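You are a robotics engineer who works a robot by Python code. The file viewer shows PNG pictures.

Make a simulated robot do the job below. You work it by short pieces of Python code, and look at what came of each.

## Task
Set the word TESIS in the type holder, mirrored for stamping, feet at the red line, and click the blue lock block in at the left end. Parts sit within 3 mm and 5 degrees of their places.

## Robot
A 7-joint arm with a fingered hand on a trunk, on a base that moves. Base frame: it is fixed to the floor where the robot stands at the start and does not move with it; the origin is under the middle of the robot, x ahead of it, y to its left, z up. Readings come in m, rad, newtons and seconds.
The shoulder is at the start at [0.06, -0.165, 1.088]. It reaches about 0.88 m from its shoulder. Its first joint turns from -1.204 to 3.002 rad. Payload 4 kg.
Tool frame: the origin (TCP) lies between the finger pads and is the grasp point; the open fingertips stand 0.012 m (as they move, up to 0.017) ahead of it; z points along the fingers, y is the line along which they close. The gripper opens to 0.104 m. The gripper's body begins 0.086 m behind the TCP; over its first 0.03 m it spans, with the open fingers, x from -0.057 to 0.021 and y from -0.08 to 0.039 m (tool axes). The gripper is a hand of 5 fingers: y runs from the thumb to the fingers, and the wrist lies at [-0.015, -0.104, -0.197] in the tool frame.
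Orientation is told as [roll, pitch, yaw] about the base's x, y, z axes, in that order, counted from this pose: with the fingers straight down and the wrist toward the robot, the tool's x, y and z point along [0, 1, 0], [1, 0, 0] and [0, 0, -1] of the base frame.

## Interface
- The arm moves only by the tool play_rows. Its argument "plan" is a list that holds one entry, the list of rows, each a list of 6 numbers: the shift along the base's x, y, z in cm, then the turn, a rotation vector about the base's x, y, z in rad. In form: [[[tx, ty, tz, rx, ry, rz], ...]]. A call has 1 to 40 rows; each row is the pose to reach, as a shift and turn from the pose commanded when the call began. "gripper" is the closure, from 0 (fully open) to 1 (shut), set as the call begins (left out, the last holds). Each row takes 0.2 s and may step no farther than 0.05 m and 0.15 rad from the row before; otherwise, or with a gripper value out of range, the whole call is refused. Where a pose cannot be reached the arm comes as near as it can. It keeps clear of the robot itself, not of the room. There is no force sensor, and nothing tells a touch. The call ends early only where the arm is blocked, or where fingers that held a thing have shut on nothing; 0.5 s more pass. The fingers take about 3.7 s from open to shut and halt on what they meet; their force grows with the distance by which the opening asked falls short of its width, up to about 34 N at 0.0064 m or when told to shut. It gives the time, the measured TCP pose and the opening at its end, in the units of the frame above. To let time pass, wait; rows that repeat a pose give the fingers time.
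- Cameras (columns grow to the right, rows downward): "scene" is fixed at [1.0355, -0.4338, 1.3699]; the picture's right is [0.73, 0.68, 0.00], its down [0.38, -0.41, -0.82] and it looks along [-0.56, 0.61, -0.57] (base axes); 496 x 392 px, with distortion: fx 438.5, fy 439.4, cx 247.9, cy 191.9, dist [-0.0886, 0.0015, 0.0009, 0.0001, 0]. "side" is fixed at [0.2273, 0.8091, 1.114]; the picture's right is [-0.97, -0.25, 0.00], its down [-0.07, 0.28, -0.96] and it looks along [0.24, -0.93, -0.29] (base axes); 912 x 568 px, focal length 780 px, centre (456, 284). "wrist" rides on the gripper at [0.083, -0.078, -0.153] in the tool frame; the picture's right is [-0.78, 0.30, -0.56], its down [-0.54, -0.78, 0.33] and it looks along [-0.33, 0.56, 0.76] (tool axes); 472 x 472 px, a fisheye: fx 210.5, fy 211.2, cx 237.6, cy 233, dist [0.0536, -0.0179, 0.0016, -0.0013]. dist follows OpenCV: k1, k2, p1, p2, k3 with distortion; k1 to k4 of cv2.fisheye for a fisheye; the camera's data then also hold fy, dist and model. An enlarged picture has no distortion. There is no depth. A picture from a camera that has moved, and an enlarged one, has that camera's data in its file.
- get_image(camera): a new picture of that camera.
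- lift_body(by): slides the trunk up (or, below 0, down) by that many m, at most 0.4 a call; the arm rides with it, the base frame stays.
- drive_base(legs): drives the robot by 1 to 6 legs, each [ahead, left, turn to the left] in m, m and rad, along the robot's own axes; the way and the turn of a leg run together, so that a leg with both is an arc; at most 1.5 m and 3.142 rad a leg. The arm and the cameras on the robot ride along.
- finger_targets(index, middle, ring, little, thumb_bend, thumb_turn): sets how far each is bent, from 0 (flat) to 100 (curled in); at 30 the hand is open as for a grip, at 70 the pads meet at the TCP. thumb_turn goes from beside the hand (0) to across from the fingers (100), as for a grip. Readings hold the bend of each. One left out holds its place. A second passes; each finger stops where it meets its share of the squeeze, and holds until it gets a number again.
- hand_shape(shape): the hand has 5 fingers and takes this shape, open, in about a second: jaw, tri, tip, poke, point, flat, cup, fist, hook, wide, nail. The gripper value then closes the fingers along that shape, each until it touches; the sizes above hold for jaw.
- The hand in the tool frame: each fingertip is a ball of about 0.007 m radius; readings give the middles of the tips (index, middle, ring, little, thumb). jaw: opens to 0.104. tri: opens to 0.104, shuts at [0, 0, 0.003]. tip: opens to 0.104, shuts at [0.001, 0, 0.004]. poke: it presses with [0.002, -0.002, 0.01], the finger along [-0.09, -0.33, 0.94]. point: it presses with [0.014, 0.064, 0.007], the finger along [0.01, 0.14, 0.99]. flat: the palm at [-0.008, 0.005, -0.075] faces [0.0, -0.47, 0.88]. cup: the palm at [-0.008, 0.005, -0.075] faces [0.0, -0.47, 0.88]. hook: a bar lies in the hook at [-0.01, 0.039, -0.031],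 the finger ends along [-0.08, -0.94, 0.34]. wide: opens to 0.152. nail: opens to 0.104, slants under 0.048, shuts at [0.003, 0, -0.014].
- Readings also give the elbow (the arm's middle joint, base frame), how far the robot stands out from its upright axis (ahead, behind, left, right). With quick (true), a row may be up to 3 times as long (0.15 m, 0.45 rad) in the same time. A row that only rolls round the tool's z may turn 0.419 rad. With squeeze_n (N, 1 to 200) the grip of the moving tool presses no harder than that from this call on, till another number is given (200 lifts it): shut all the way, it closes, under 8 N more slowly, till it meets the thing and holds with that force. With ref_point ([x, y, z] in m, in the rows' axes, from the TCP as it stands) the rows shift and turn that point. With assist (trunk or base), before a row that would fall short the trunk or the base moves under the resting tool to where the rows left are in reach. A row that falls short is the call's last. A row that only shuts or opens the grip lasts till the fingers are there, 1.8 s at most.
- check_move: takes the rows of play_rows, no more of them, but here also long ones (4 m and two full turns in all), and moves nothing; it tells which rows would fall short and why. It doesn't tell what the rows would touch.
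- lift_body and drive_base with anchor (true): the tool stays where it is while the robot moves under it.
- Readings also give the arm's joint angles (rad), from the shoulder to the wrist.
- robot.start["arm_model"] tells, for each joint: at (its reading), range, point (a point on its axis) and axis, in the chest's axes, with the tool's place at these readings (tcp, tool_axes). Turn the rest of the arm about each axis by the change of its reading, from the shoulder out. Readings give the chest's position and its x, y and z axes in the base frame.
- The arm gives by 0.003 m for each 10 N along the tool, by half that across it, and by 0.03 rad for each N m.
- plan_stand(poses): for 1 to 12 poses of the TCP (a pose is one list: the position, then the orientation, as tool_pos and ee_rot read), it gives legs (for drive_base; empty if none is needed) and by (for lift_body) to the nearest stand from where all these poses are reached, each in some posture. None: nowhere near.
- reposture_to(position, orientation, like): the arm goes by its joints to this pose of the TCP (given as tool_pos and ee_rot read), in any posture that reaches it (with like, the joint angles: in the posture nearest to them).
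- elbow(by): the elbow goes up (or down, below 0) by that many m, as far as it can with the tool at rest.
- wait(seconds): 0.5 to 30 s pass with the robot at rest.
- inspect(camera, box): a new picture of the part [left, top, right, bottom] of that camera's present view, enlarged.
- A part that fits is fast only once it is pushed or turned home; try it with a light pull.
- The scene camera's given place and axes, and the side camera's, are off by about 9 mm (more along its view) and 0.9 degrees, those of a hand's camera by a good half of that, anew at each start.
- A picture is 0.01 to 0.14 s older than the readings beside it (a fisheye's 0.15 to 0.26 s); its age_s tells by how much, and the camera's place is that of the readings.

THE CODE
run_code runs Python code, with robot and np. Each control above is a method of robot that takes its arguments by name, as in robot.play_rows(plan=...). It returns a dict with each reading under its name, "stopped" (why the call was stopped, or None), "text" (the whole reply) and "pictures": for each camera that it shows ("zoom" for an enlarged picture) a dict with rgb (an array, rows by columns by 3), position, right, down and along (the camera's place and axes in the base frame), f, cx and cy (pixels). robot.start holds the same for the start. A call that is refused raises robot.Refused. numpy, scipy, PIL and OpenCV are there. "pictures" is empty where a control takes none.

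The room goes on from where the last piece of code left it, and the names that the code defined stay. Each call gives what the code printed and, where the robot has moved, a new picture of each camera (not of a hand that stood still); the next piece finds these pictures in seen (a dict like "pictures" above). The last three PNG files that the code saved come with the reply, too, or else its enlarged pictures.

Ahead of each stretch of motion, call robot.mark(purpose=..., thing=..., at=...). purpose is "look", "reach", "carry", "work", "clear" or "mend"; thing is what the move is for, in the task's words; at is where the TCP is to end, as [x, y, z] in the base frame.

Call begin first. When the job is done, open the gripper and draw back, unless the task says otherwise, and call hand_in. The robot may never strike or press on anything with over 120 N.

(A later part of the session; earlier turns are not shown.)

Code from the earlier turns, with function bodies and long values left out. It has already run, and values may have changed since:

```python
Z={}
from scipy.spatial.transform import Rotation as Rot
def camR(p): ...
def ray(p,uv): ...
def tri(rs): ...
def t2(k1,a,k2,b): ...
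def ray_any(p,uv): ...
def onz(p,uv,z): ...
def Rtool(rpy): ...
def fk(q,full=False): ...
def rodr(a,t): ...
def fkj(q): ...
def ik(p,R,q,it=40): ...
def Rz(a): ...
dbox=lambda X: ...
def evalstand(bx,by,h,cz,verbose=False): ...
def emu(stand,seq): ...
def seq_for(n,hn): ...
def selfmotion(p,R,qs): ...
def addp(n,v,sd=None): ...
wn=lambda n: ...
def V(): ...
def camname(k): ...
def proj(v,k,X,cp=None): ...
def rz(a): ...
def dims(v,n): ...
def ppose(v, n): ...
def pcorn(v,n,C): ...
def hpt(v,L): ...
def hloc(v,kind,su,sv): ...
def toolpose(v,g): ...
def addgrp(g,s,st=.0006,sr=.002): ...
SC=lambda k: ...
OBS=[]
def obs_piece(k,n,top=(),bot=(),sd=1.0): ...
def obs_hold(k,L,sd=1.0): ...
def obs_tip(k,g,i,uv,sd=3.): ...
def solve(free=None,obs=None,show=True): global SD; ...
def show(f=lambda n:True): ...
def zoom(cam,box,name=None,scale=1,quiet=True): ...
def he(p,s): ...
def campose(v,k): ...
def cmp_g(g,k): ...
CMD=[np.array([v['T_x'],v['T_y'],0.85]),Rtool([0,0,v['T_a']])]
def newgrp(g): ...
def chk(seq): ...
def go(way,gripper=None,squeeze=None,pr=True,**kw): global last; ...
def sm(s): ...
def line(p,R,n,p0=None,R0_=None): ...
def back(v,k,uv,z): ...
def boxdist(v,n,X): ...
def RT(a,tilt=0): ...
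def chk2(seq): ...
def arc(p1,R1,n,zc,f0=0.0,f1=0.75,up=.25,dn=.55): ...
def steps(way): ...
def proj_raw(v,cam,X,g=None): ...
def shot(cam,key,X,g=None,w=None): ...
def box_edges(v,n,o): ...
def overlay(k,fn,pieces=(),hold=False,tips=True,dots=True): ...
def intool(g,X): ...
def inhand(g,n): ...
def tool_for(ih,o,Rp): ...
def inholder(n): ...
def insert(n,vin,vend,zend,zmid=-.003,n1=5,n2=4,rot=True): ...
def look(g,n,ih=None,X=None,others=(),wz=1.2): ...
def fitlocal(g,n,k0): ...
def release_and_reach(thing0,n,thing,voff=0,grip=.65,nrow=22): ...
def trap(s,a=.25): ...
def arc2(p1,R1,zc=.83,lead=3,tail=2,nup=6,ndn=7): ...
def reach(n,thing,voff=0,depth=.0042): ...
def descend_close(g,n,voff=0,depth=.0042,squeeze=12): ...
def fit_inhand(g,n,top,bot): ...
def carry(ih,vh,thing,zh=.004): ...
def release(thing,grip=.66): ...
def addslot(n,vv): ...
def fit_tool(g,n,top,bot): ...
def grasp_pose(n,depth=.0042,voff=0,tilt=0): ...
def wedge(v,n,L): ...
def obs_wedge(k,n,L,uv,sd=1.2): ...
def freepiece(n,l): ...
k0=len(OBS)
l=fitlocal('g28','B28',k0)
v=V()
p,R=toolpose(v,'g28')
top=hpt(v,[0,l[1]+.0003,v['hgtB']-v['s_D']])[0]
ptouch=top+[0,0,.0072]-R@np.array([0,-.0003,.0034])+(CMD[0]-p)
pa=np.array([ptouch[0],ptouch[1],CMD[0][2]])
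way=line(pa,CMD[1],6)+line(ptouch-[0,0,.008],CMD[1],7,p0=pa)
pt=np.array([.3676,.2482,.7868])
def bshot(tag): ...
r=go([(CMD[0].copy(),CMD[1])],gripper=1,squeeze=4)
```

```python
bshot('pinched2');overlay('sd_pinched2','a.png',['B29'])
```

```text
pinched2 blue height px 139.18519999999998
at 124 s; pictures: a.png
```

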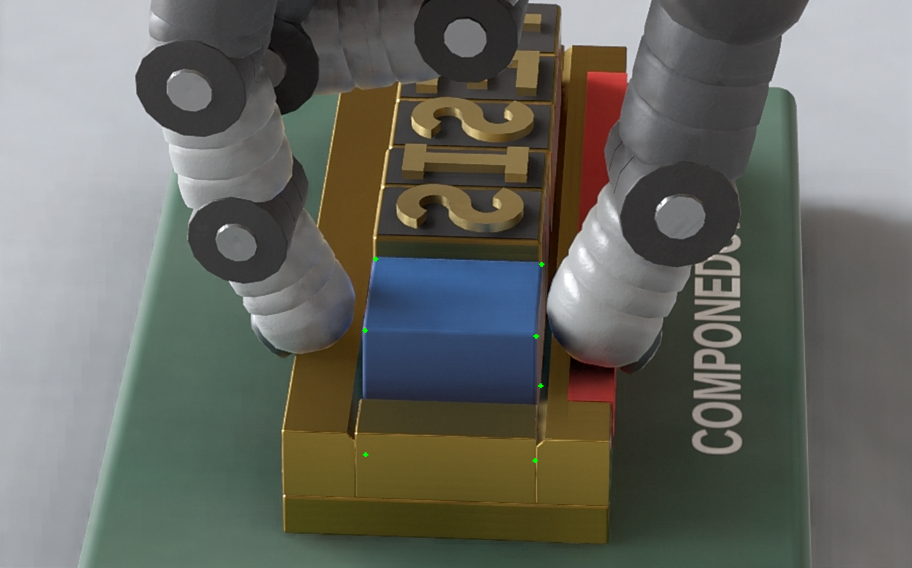

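```python
p1=CMD[0]+[0,0,.0008]
r=go([(p1,CMD[1])]*4,gripper=1,squeeze=6)
bshot('pinched3');overlay('sd_pinched3','a.png',['B29'])
```

```text
{'t': 125.1, 'tool_pos': [0.3692, 0.2484, 0.7879], 'ee_rot': [0.0, -0.013, 0.178], 'finger_gap': 0.0288, 'joint angles': [0.108, 0.105, -1.012, 2.028, -0.513, -1.81, 1.192], 'elbow': [0.2679, -0.0855, 0.8707], 'chest position': [0.0856, 0.0198, 1.2083]} tips [0.0002, 0.0197, 0.0039] [0.0004, -0.0178, 0.0018] cmd [0.3676 0.2482 0.7876] ["joints allow a turn about the tool's z of: [0.524, -5.236]"]
pinched3 blue height px 139.10839999999996
at 125 s; pictures: scene, wrist, side, a.png
```

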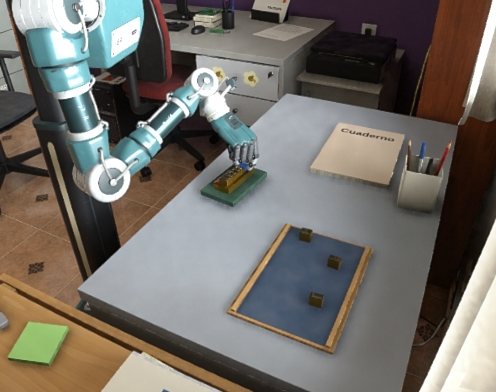

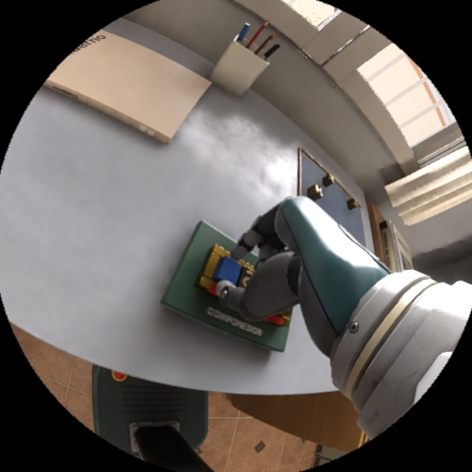

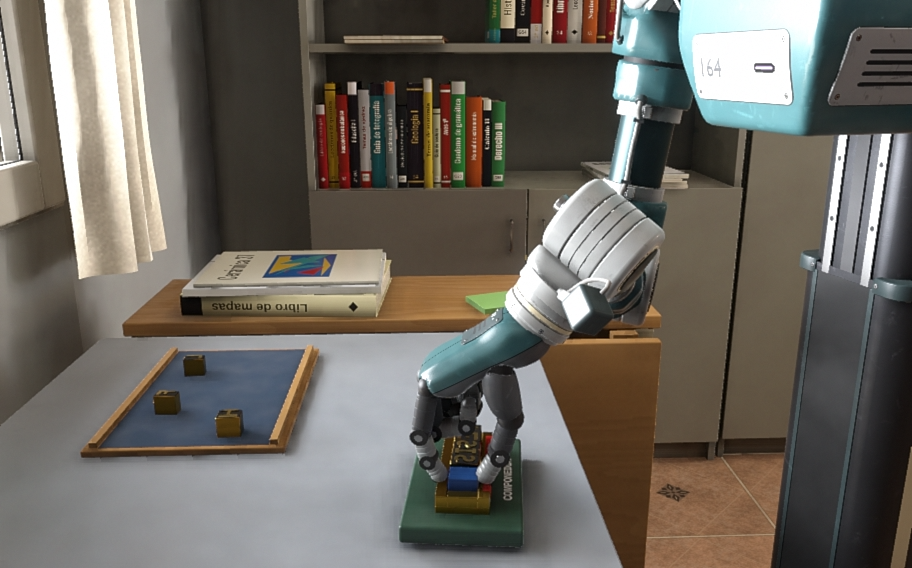

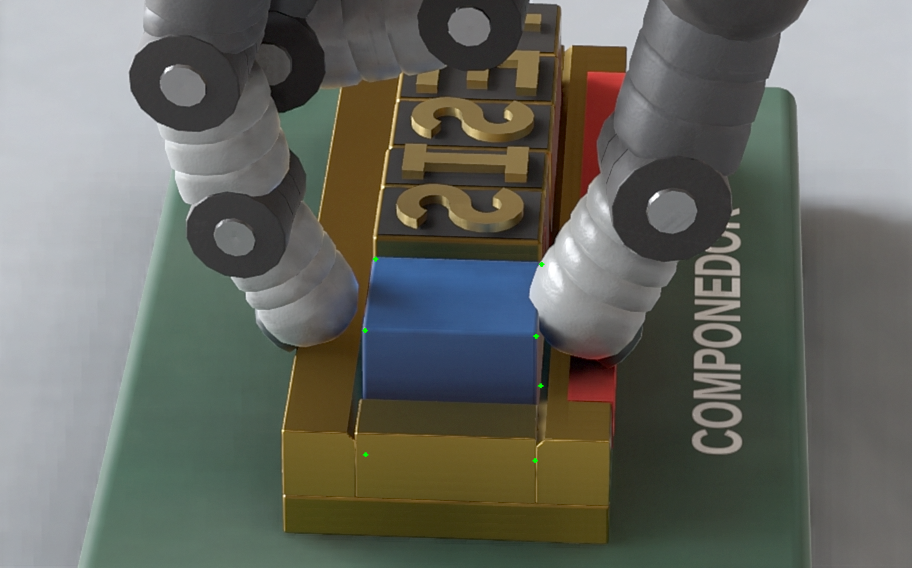

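```python
bshot('pinched4');overlay('sd_pinched4','a.png',['B29'])
X=hpt(V(),[.012,.038,.006])[0];shot('scene','sc_p4',X,None,.5);overlay('sc_p4','b.png')
shot('wrist','w_p4',X,'g27',.9);overlay('w_p4','c.png',tips=False)
```

```text
pinched4 blue height px 139.08999999999997
at 125 s; pictures: a.png, b.png, c.png
```

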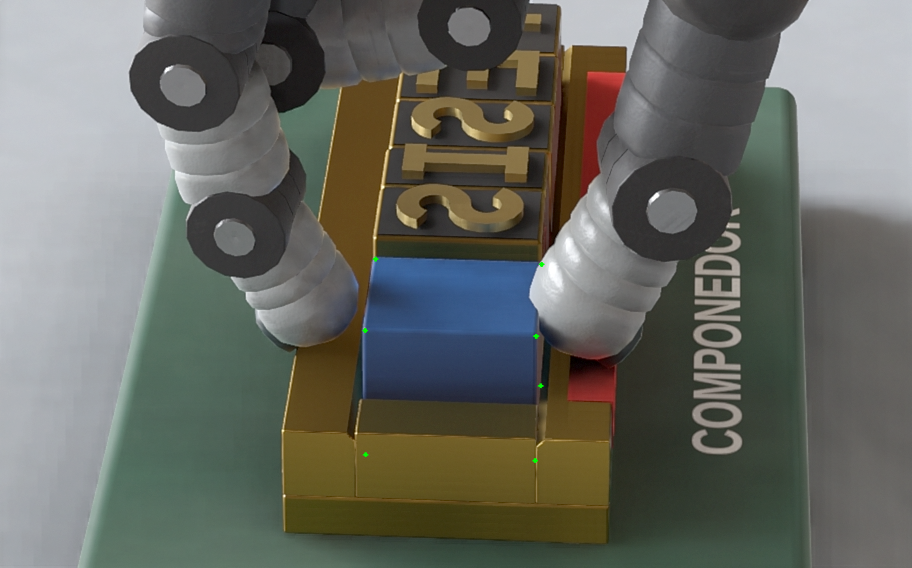

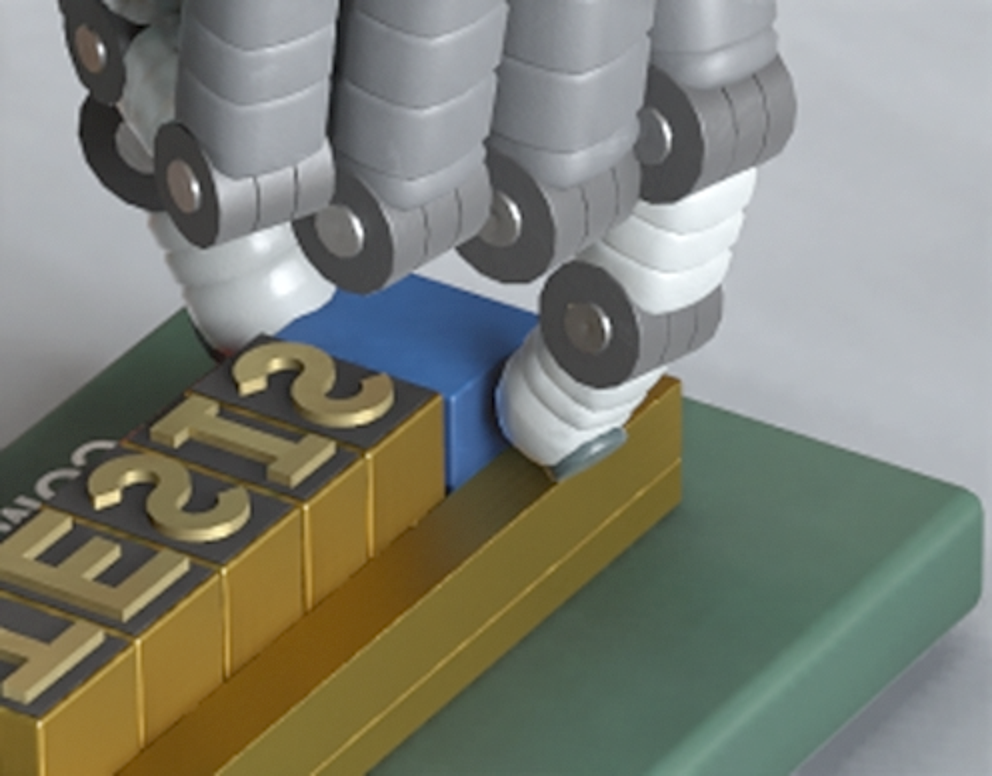

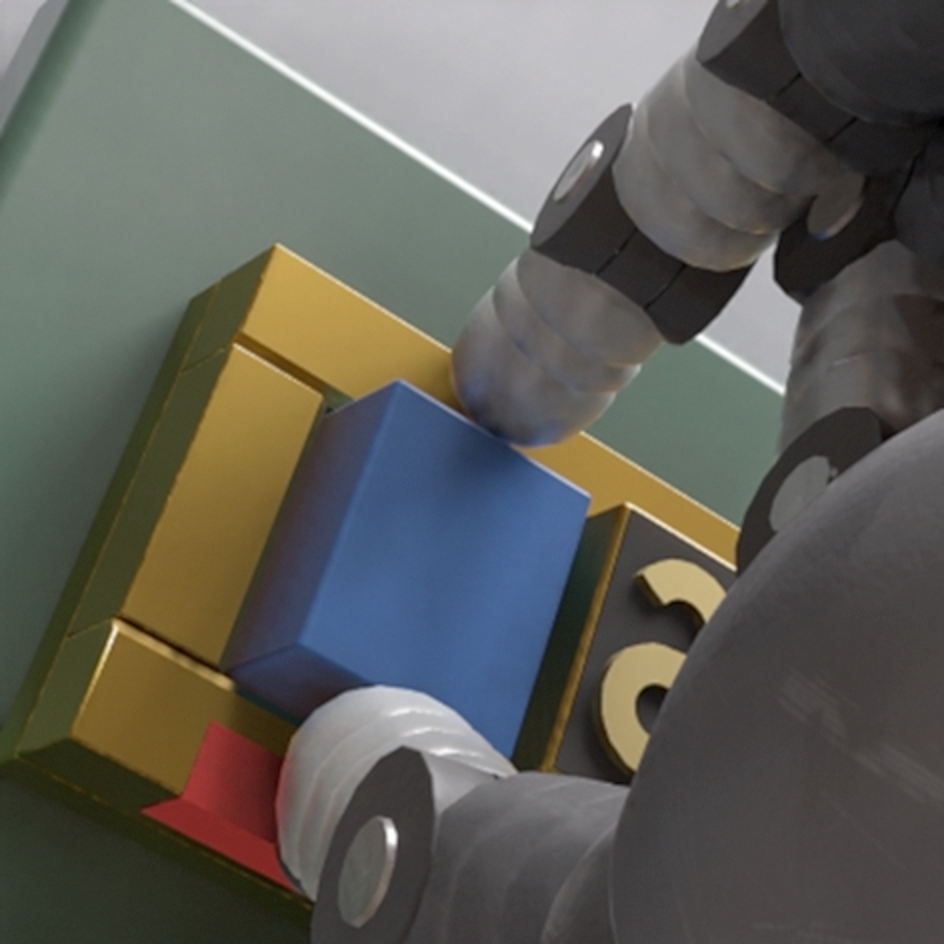

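```python
v=V();ax=rz(v['h_a'])[:,1];dR=Rot.from_rotvec(-np.radians(1.7)*ax).as_matrix()
piv=CMD[0]+CMD[1]@np.array([0,-.012,.002])
p1=piv+dR@(CMD[0]-piv);R1=dR@CMD[1]
r=go(line(p1,R1,2)+[(p1,R1)]*2)
bshot('pinched5');overlay('sd_pinched5','a.png',['B29'])
shot('wrist','w_p4',X,'g27',.9);overlay('w_p4','c.png',tips=False)
```

```text
{'t': 126.3, 'tool_pos': [0.3665, 0.2476, 0.7882], 'ee_rot': [0.005, -0.033, 0.18], 'finger_gap': 0.0233, 'joint angles': [0.103, 0.11, -1.028, 2.032, -0.536, -1.805, 1.203], 'elbow': [0.2707, -0.0865, 0.8718], 'chest position': [0.0852, 0.0197, 1.2083]} tips [0.0011, 0.0177, 0.0041] [0.0013, -0.0169, 0.0016] cmd [0.3675 0.2482 0.788 ] ["joints allow a turn about the tool's z of: [0.524, -5.236]"]
pinched5 blue height px 139.06319999999997
at 126 s; pictures: scene, wrist, side, a.png, c.png
```

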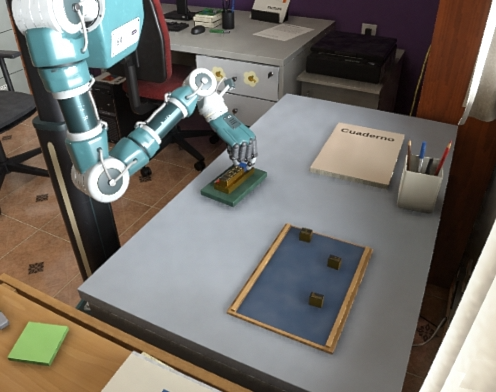

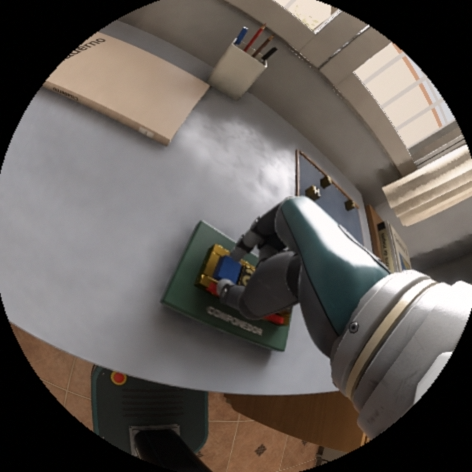

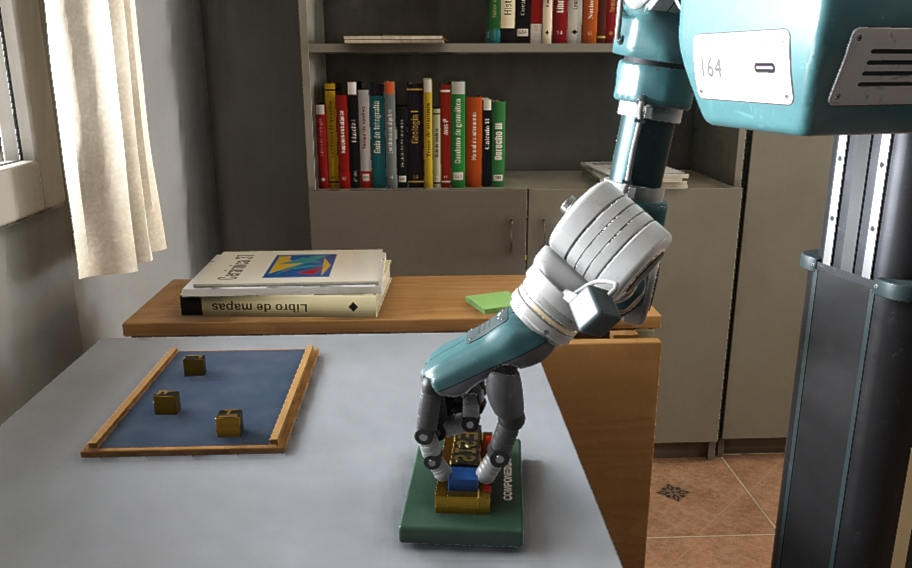

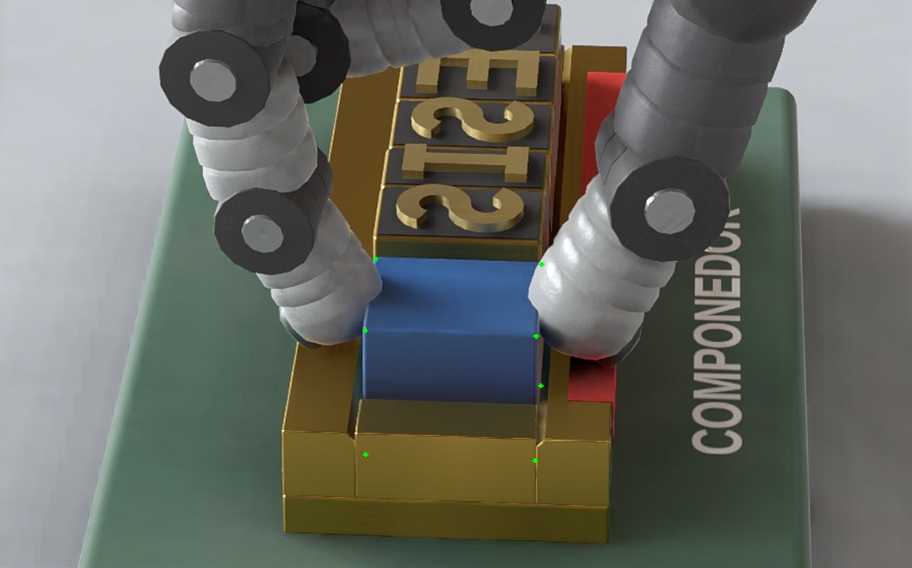

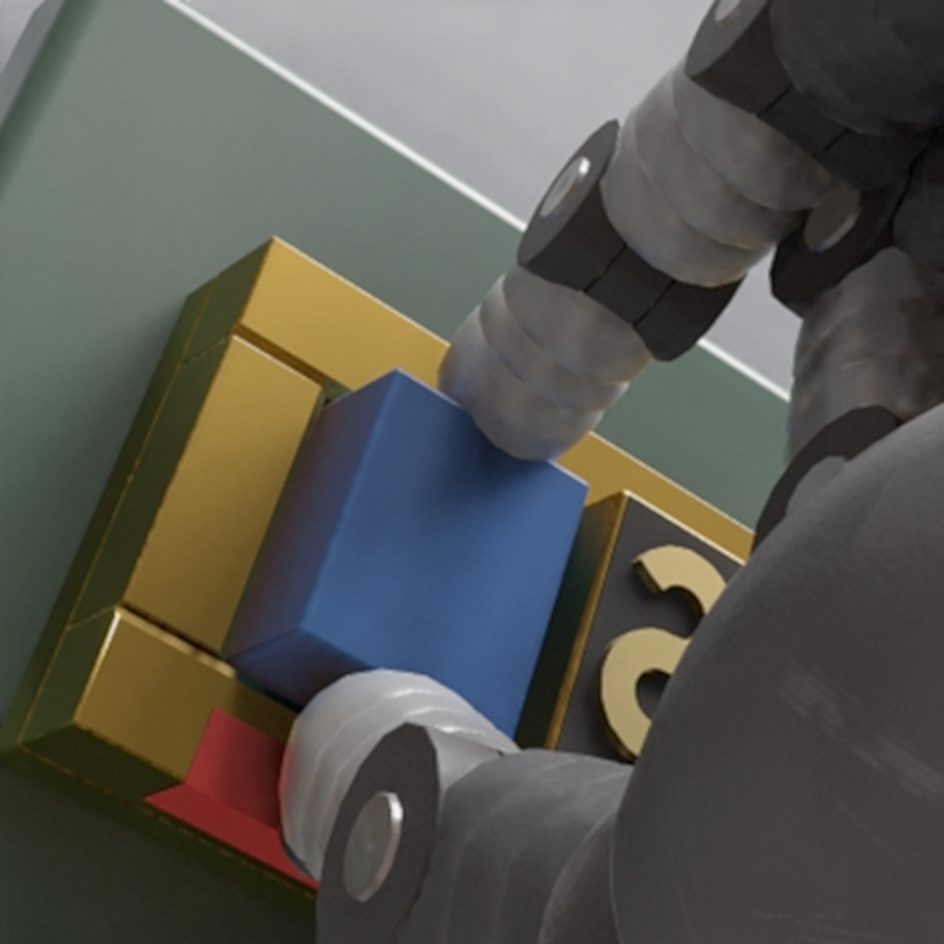

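```python
robot.mark(purpose='work',thing='blue lock block (light pull to check it)',at=list(CMD[0]+[0,0,.002]))
r=go(line(CMD[0]+[0,0,.002],CMD[1],3))
bshot('pull');overlay('sd_pull','a.png',['B29'])
```

```text
{'t': 127.4, 'tool_pos': [0.367, 0.2479, 0.7884], 'ee_rot': [0.005, -0.033, 0.18], 'finger_gap': 0.0232, 'joint angles': [0.105, 0.108, -1.028, 2.03, -0.536, -1.806, 1.201], 'elbow': [0.2707, -0.0865, 0.8718], 'chest position': [0.0855, 0.0199, 1.2082]} tips [0.0011, 0.0177, 0.0041] [0.0, -0.0176, 0.0009] cmd [0.3675 0.2482 0.79  ] ["joints allow a turn about the tool's z of: [0.524, -5.236]"]
pull blue height px 139.1092
at 127 s; pictures: scene, wrist, side, a.png
```

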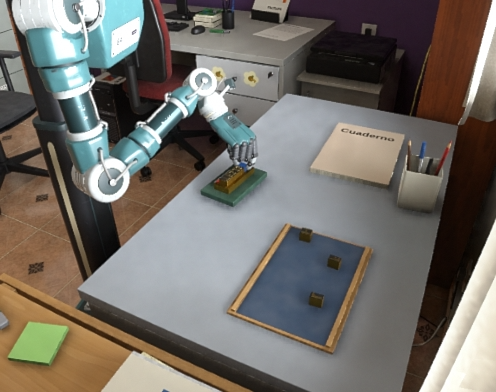

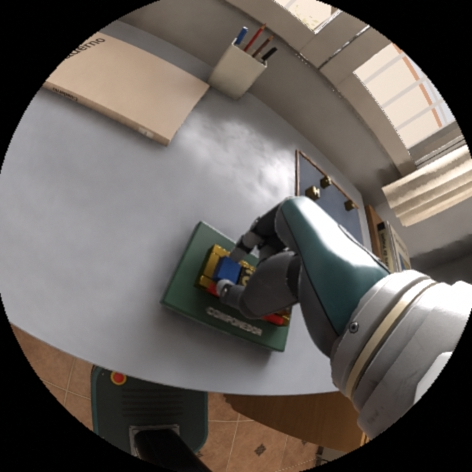

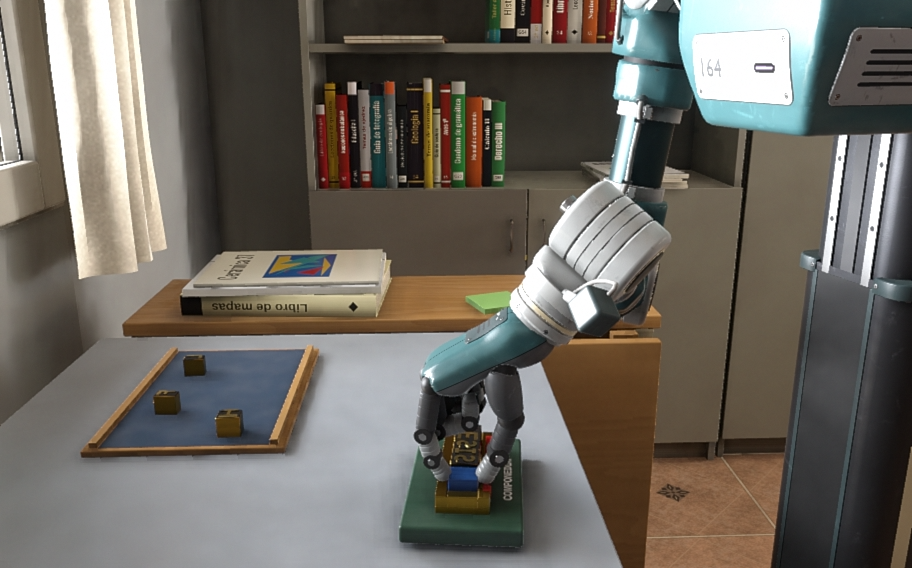

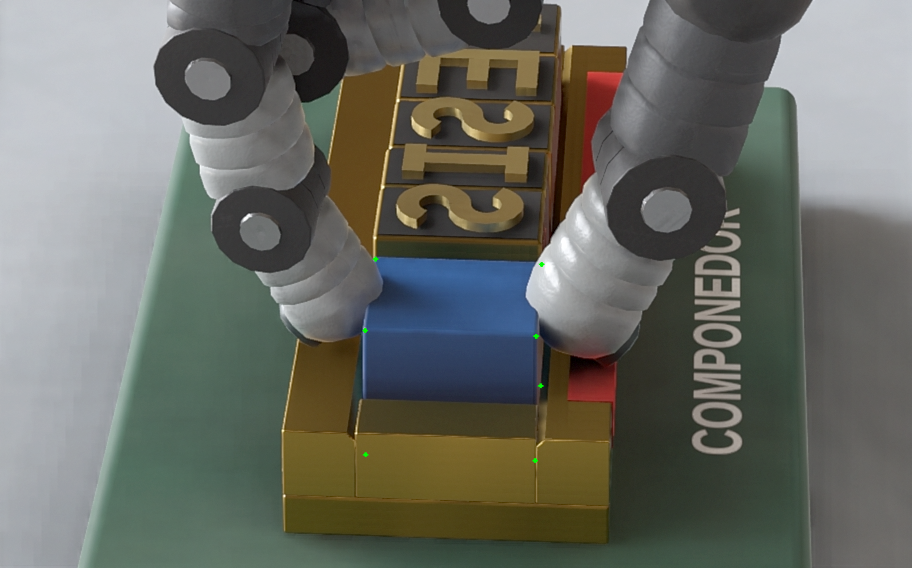

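```python
p0=CMD[0].copy();pe=np.array([.46,.06,.93]);Re=RT(20)
w=Rot.from_matrix(Re@CMD[1].T).as_rotvec();way=[(p0,CMD[1])]*2
for i in range(1,14):
    h=sm(max(0,(i-3)/10));p=p0+(pe-p0)*h;p[2]=p0[2]+(pe[2]-p0[2])*sm(min(1,i/11))
    way.append((p,Rot.from_rotvec(w*h).as_matrix()@CMD[1]))
c=chk2(way);print(steps(way),c);assert c.startswith('every')
robot.mark(purpose='clear',thing='blue lock block',at=list(pe))
r=go(way,gripper=0)
newgrp('g30');X=hpt(V(),[0,0,.004])[0]
shot('wrist','w_g30',X,'g30',1.1);shot('side','sd_g30',X);shot('scene','sc_g30',X,None,.8)
ALL=['T@2','E@2','S@2','I@2','S@3','B29']
overlay('w_g30','a.png',tips=False);overlay('sd_g30','b.png',ALL,True);overlay('sc_g30','c.png',ALL,True)
bshot('end')
for n in ALL:inholder(n)
```

```text
(np.float64(0.03515515439547449), 0.026127906671601763) would fall short: row 11, 12, 13, 14, 15 (row 11: joint 4, 6 at its end (1 is at the shoulder); short by 0.023 m and 0.017 rad; the last pose is in re
Traceback (most recent call last):
  File "code68", line 7, in <module>
    c=chk2(way);print(steps(way),c);assert c.startswith('every')
                                           ~~~~~~~~~~~~^^^^^^^^^
AssertionError
at 127 s; pictures: scene, wrist, side
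```

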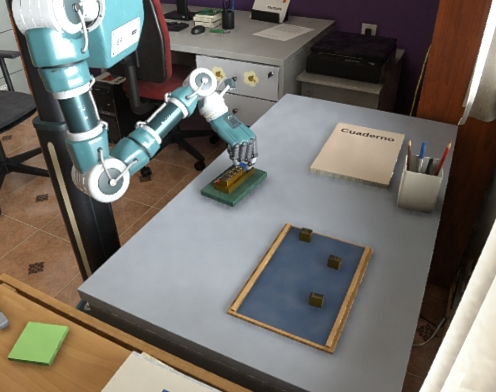

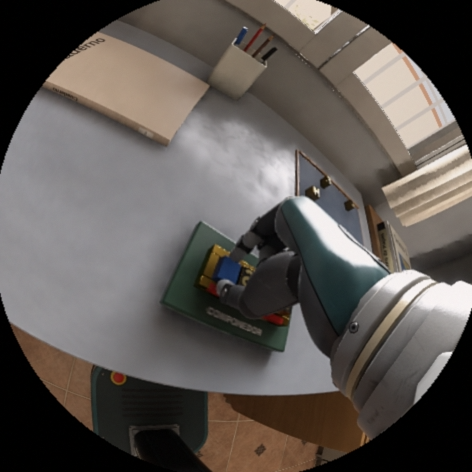

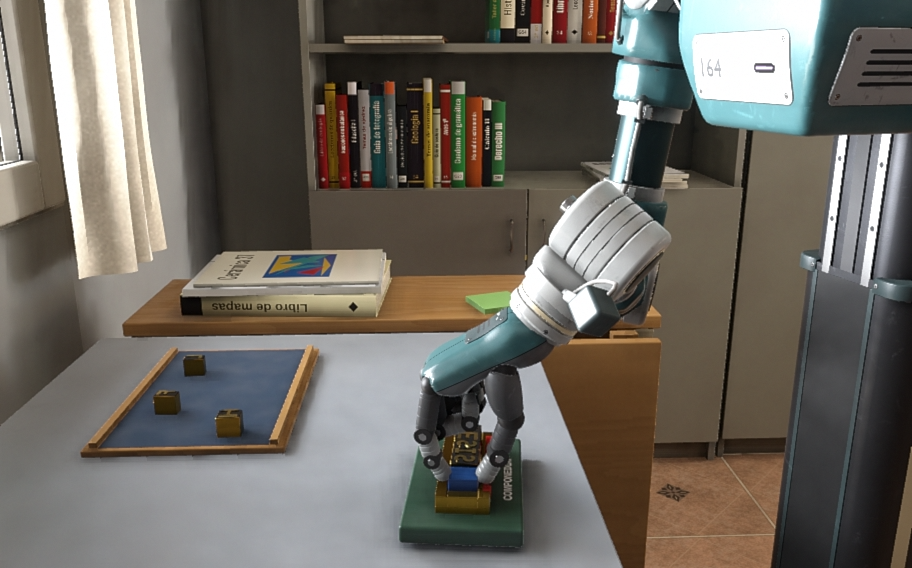

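```python
p0=CMD[0].copy()
for pe,a in [((.52,.2,.91),35),((.54,.2,.9),40),((.56,.2,.89),45)]:
    pe=np.array(pe);Re=RT(a)
    w=Rot.from_matrix(Re@CMD[1].T).as_rotvec();way=[(p0,CMD[1])]*2
    for i in range(1,14):
        h=sm(max(0,(i-3)/10));p=p0+(pe-p0)*h;p[2]=p0[2]+(pe[2]-p0[2])*sm(min(1,i/12))
        way.append((p,Rot.from_rotvec(w*h).as_matrix()@CMD[1]))
    c=chk2(way);print(steps(way),c)
    if c.startswith('every'):break
assert c.startswith('every')
robot.mark(purpose='clear',thing='blue lock block',at=list(pe))
r=go(way,gripper=0)
newgrp('g30');X=hpt(V(),[0,0,.004])[0]
shot('wrist','w_g30',X,'g30',1.1);shot('side','sd_g30',X);shot('scene','sc_g30',X,None,.8)
ALL=['T@2','E@2','S@2','I@2','S@3','B29']
overlay('w_g30','a.png',tips=False);overlay('sd_g30','b.png',ALL,True);overlay('sc_g30','c.png',ALL,True)
bshot('end')
for n in ALL:inholder(n)
```

```text
(np.float64(0.02751309538605184), 0.06449660076646047) every row is in reach
{'t': 133.1, 'tool_pos': [0.5208, 0.2006, 0.9101], 'ee_rot': [-0.002, -0.001, 0.612], 'finger_gap': 0.092, 'joint angles': [0.377, 0.365, -0.55, 2.224, 0.201, -1.763, 0.604], 'elbow': [0.3925, -0.124, 0.9146], 'chest position': [0.0873, 0.0195, 1.2086]} tips [-0.0001, 0.0579, 0.0016] [0.0001, -0.0598, 0.0015] cmd [0.52 0.2  0.91] ["joints allow a turn about the tool's z of: [0.873, -4.189]"]
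cam-vs-reading [ 0.9154 -1.2839  0.5966] [ 0.9931 -1.2285  0.645 ] [ 0.224   0.3851 -0.8   ] cmd-vs-reading [-0.8 -0.6 -0.1] [ 1.0636  1.9669 -1.1338]
end blue height px 138.8532
T@2 in holder mm [  0.     -39.7     -9.8227] rot deg [0. 0. 0.]
E@2 in holder mm [ -0.     -23.      -9.8227] rot deg [0. 0. 0.]
S@2 in holder mm [ 0.     -7.7    -9.8227] rot deg [0. 0. 0.]
I@2 in holder mm [ 0.      5.8    -9.8227] rot deg [0. 0. 0.]
S@3 in holder mm [-0.     19.1    -9.8227] rot deg [0. 0. 0.]
B29 in holder mm [ 0.     38.3977 -9.8   ] rot deg [0. 0. 0.]
at 134 s; pictures: scene, wrist, side, a.png, b.png, c.png
```

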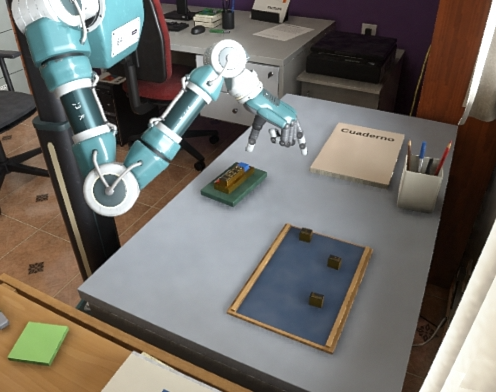

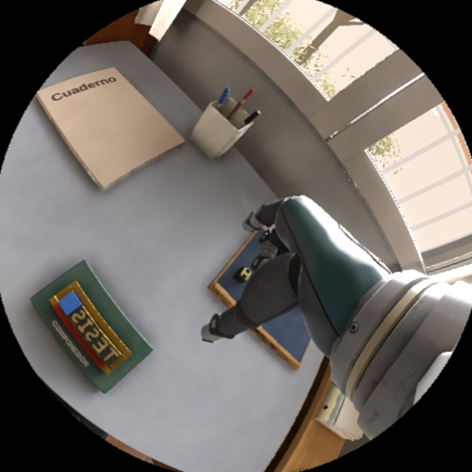

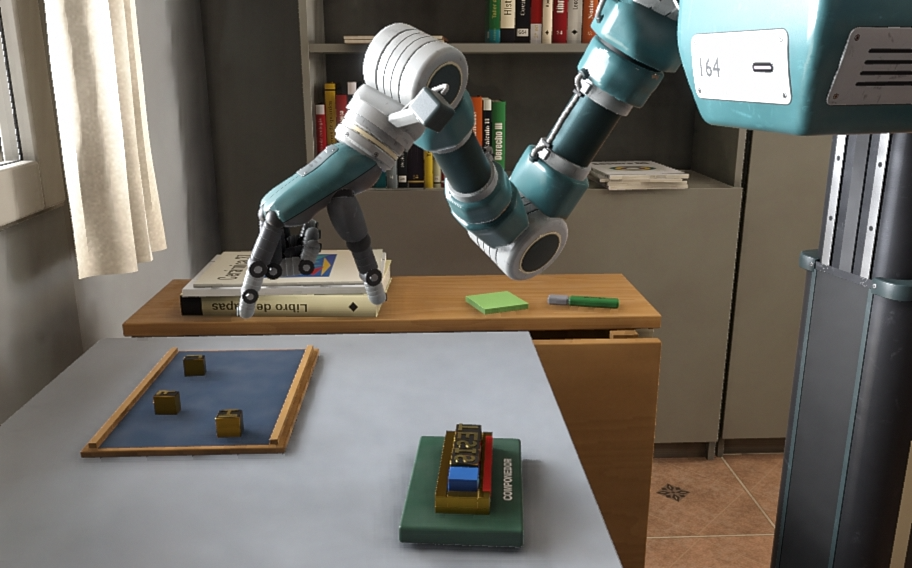

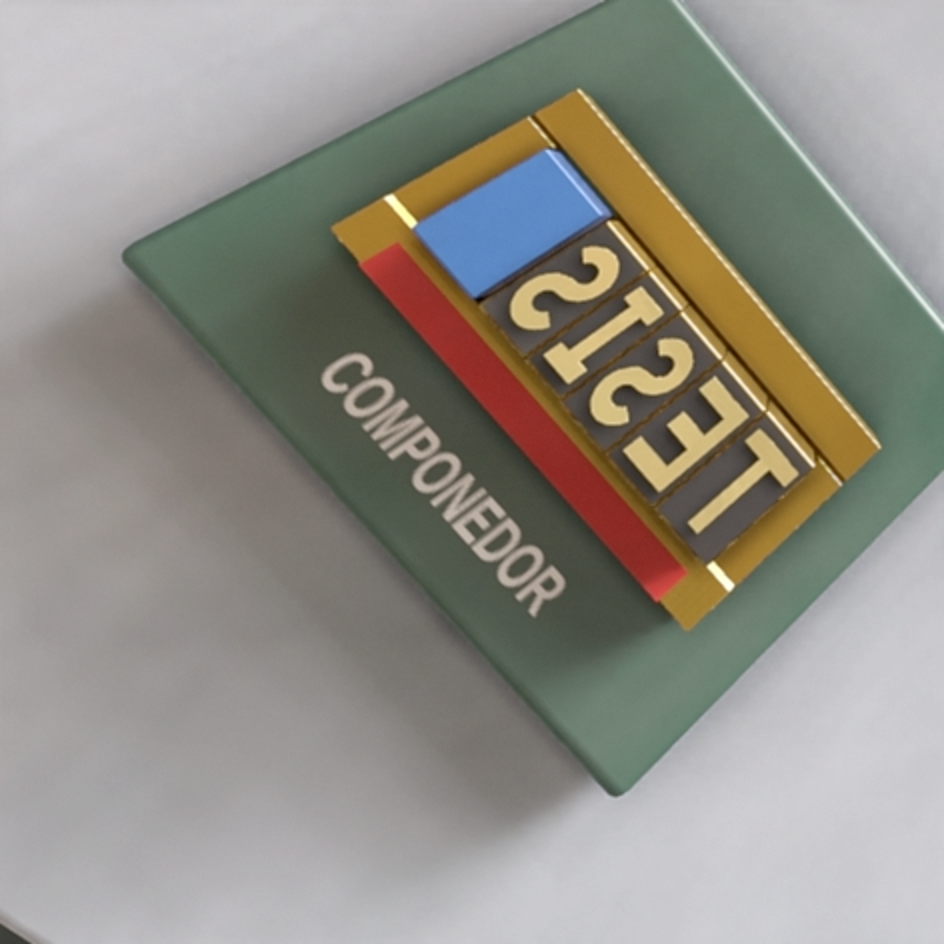

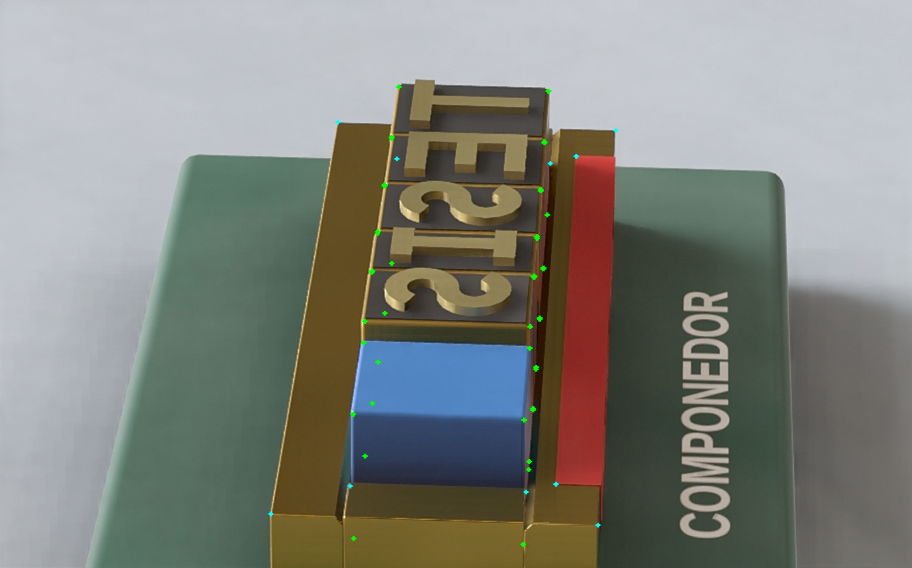

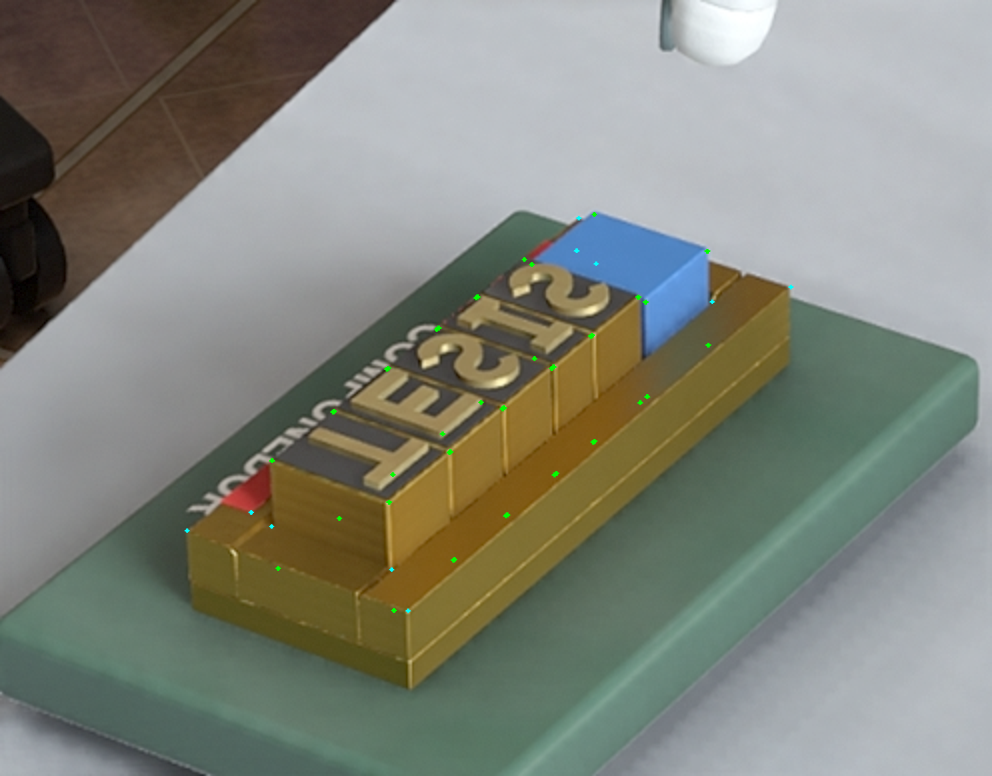

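Request:
hand_in()

```text
Handed in.
```

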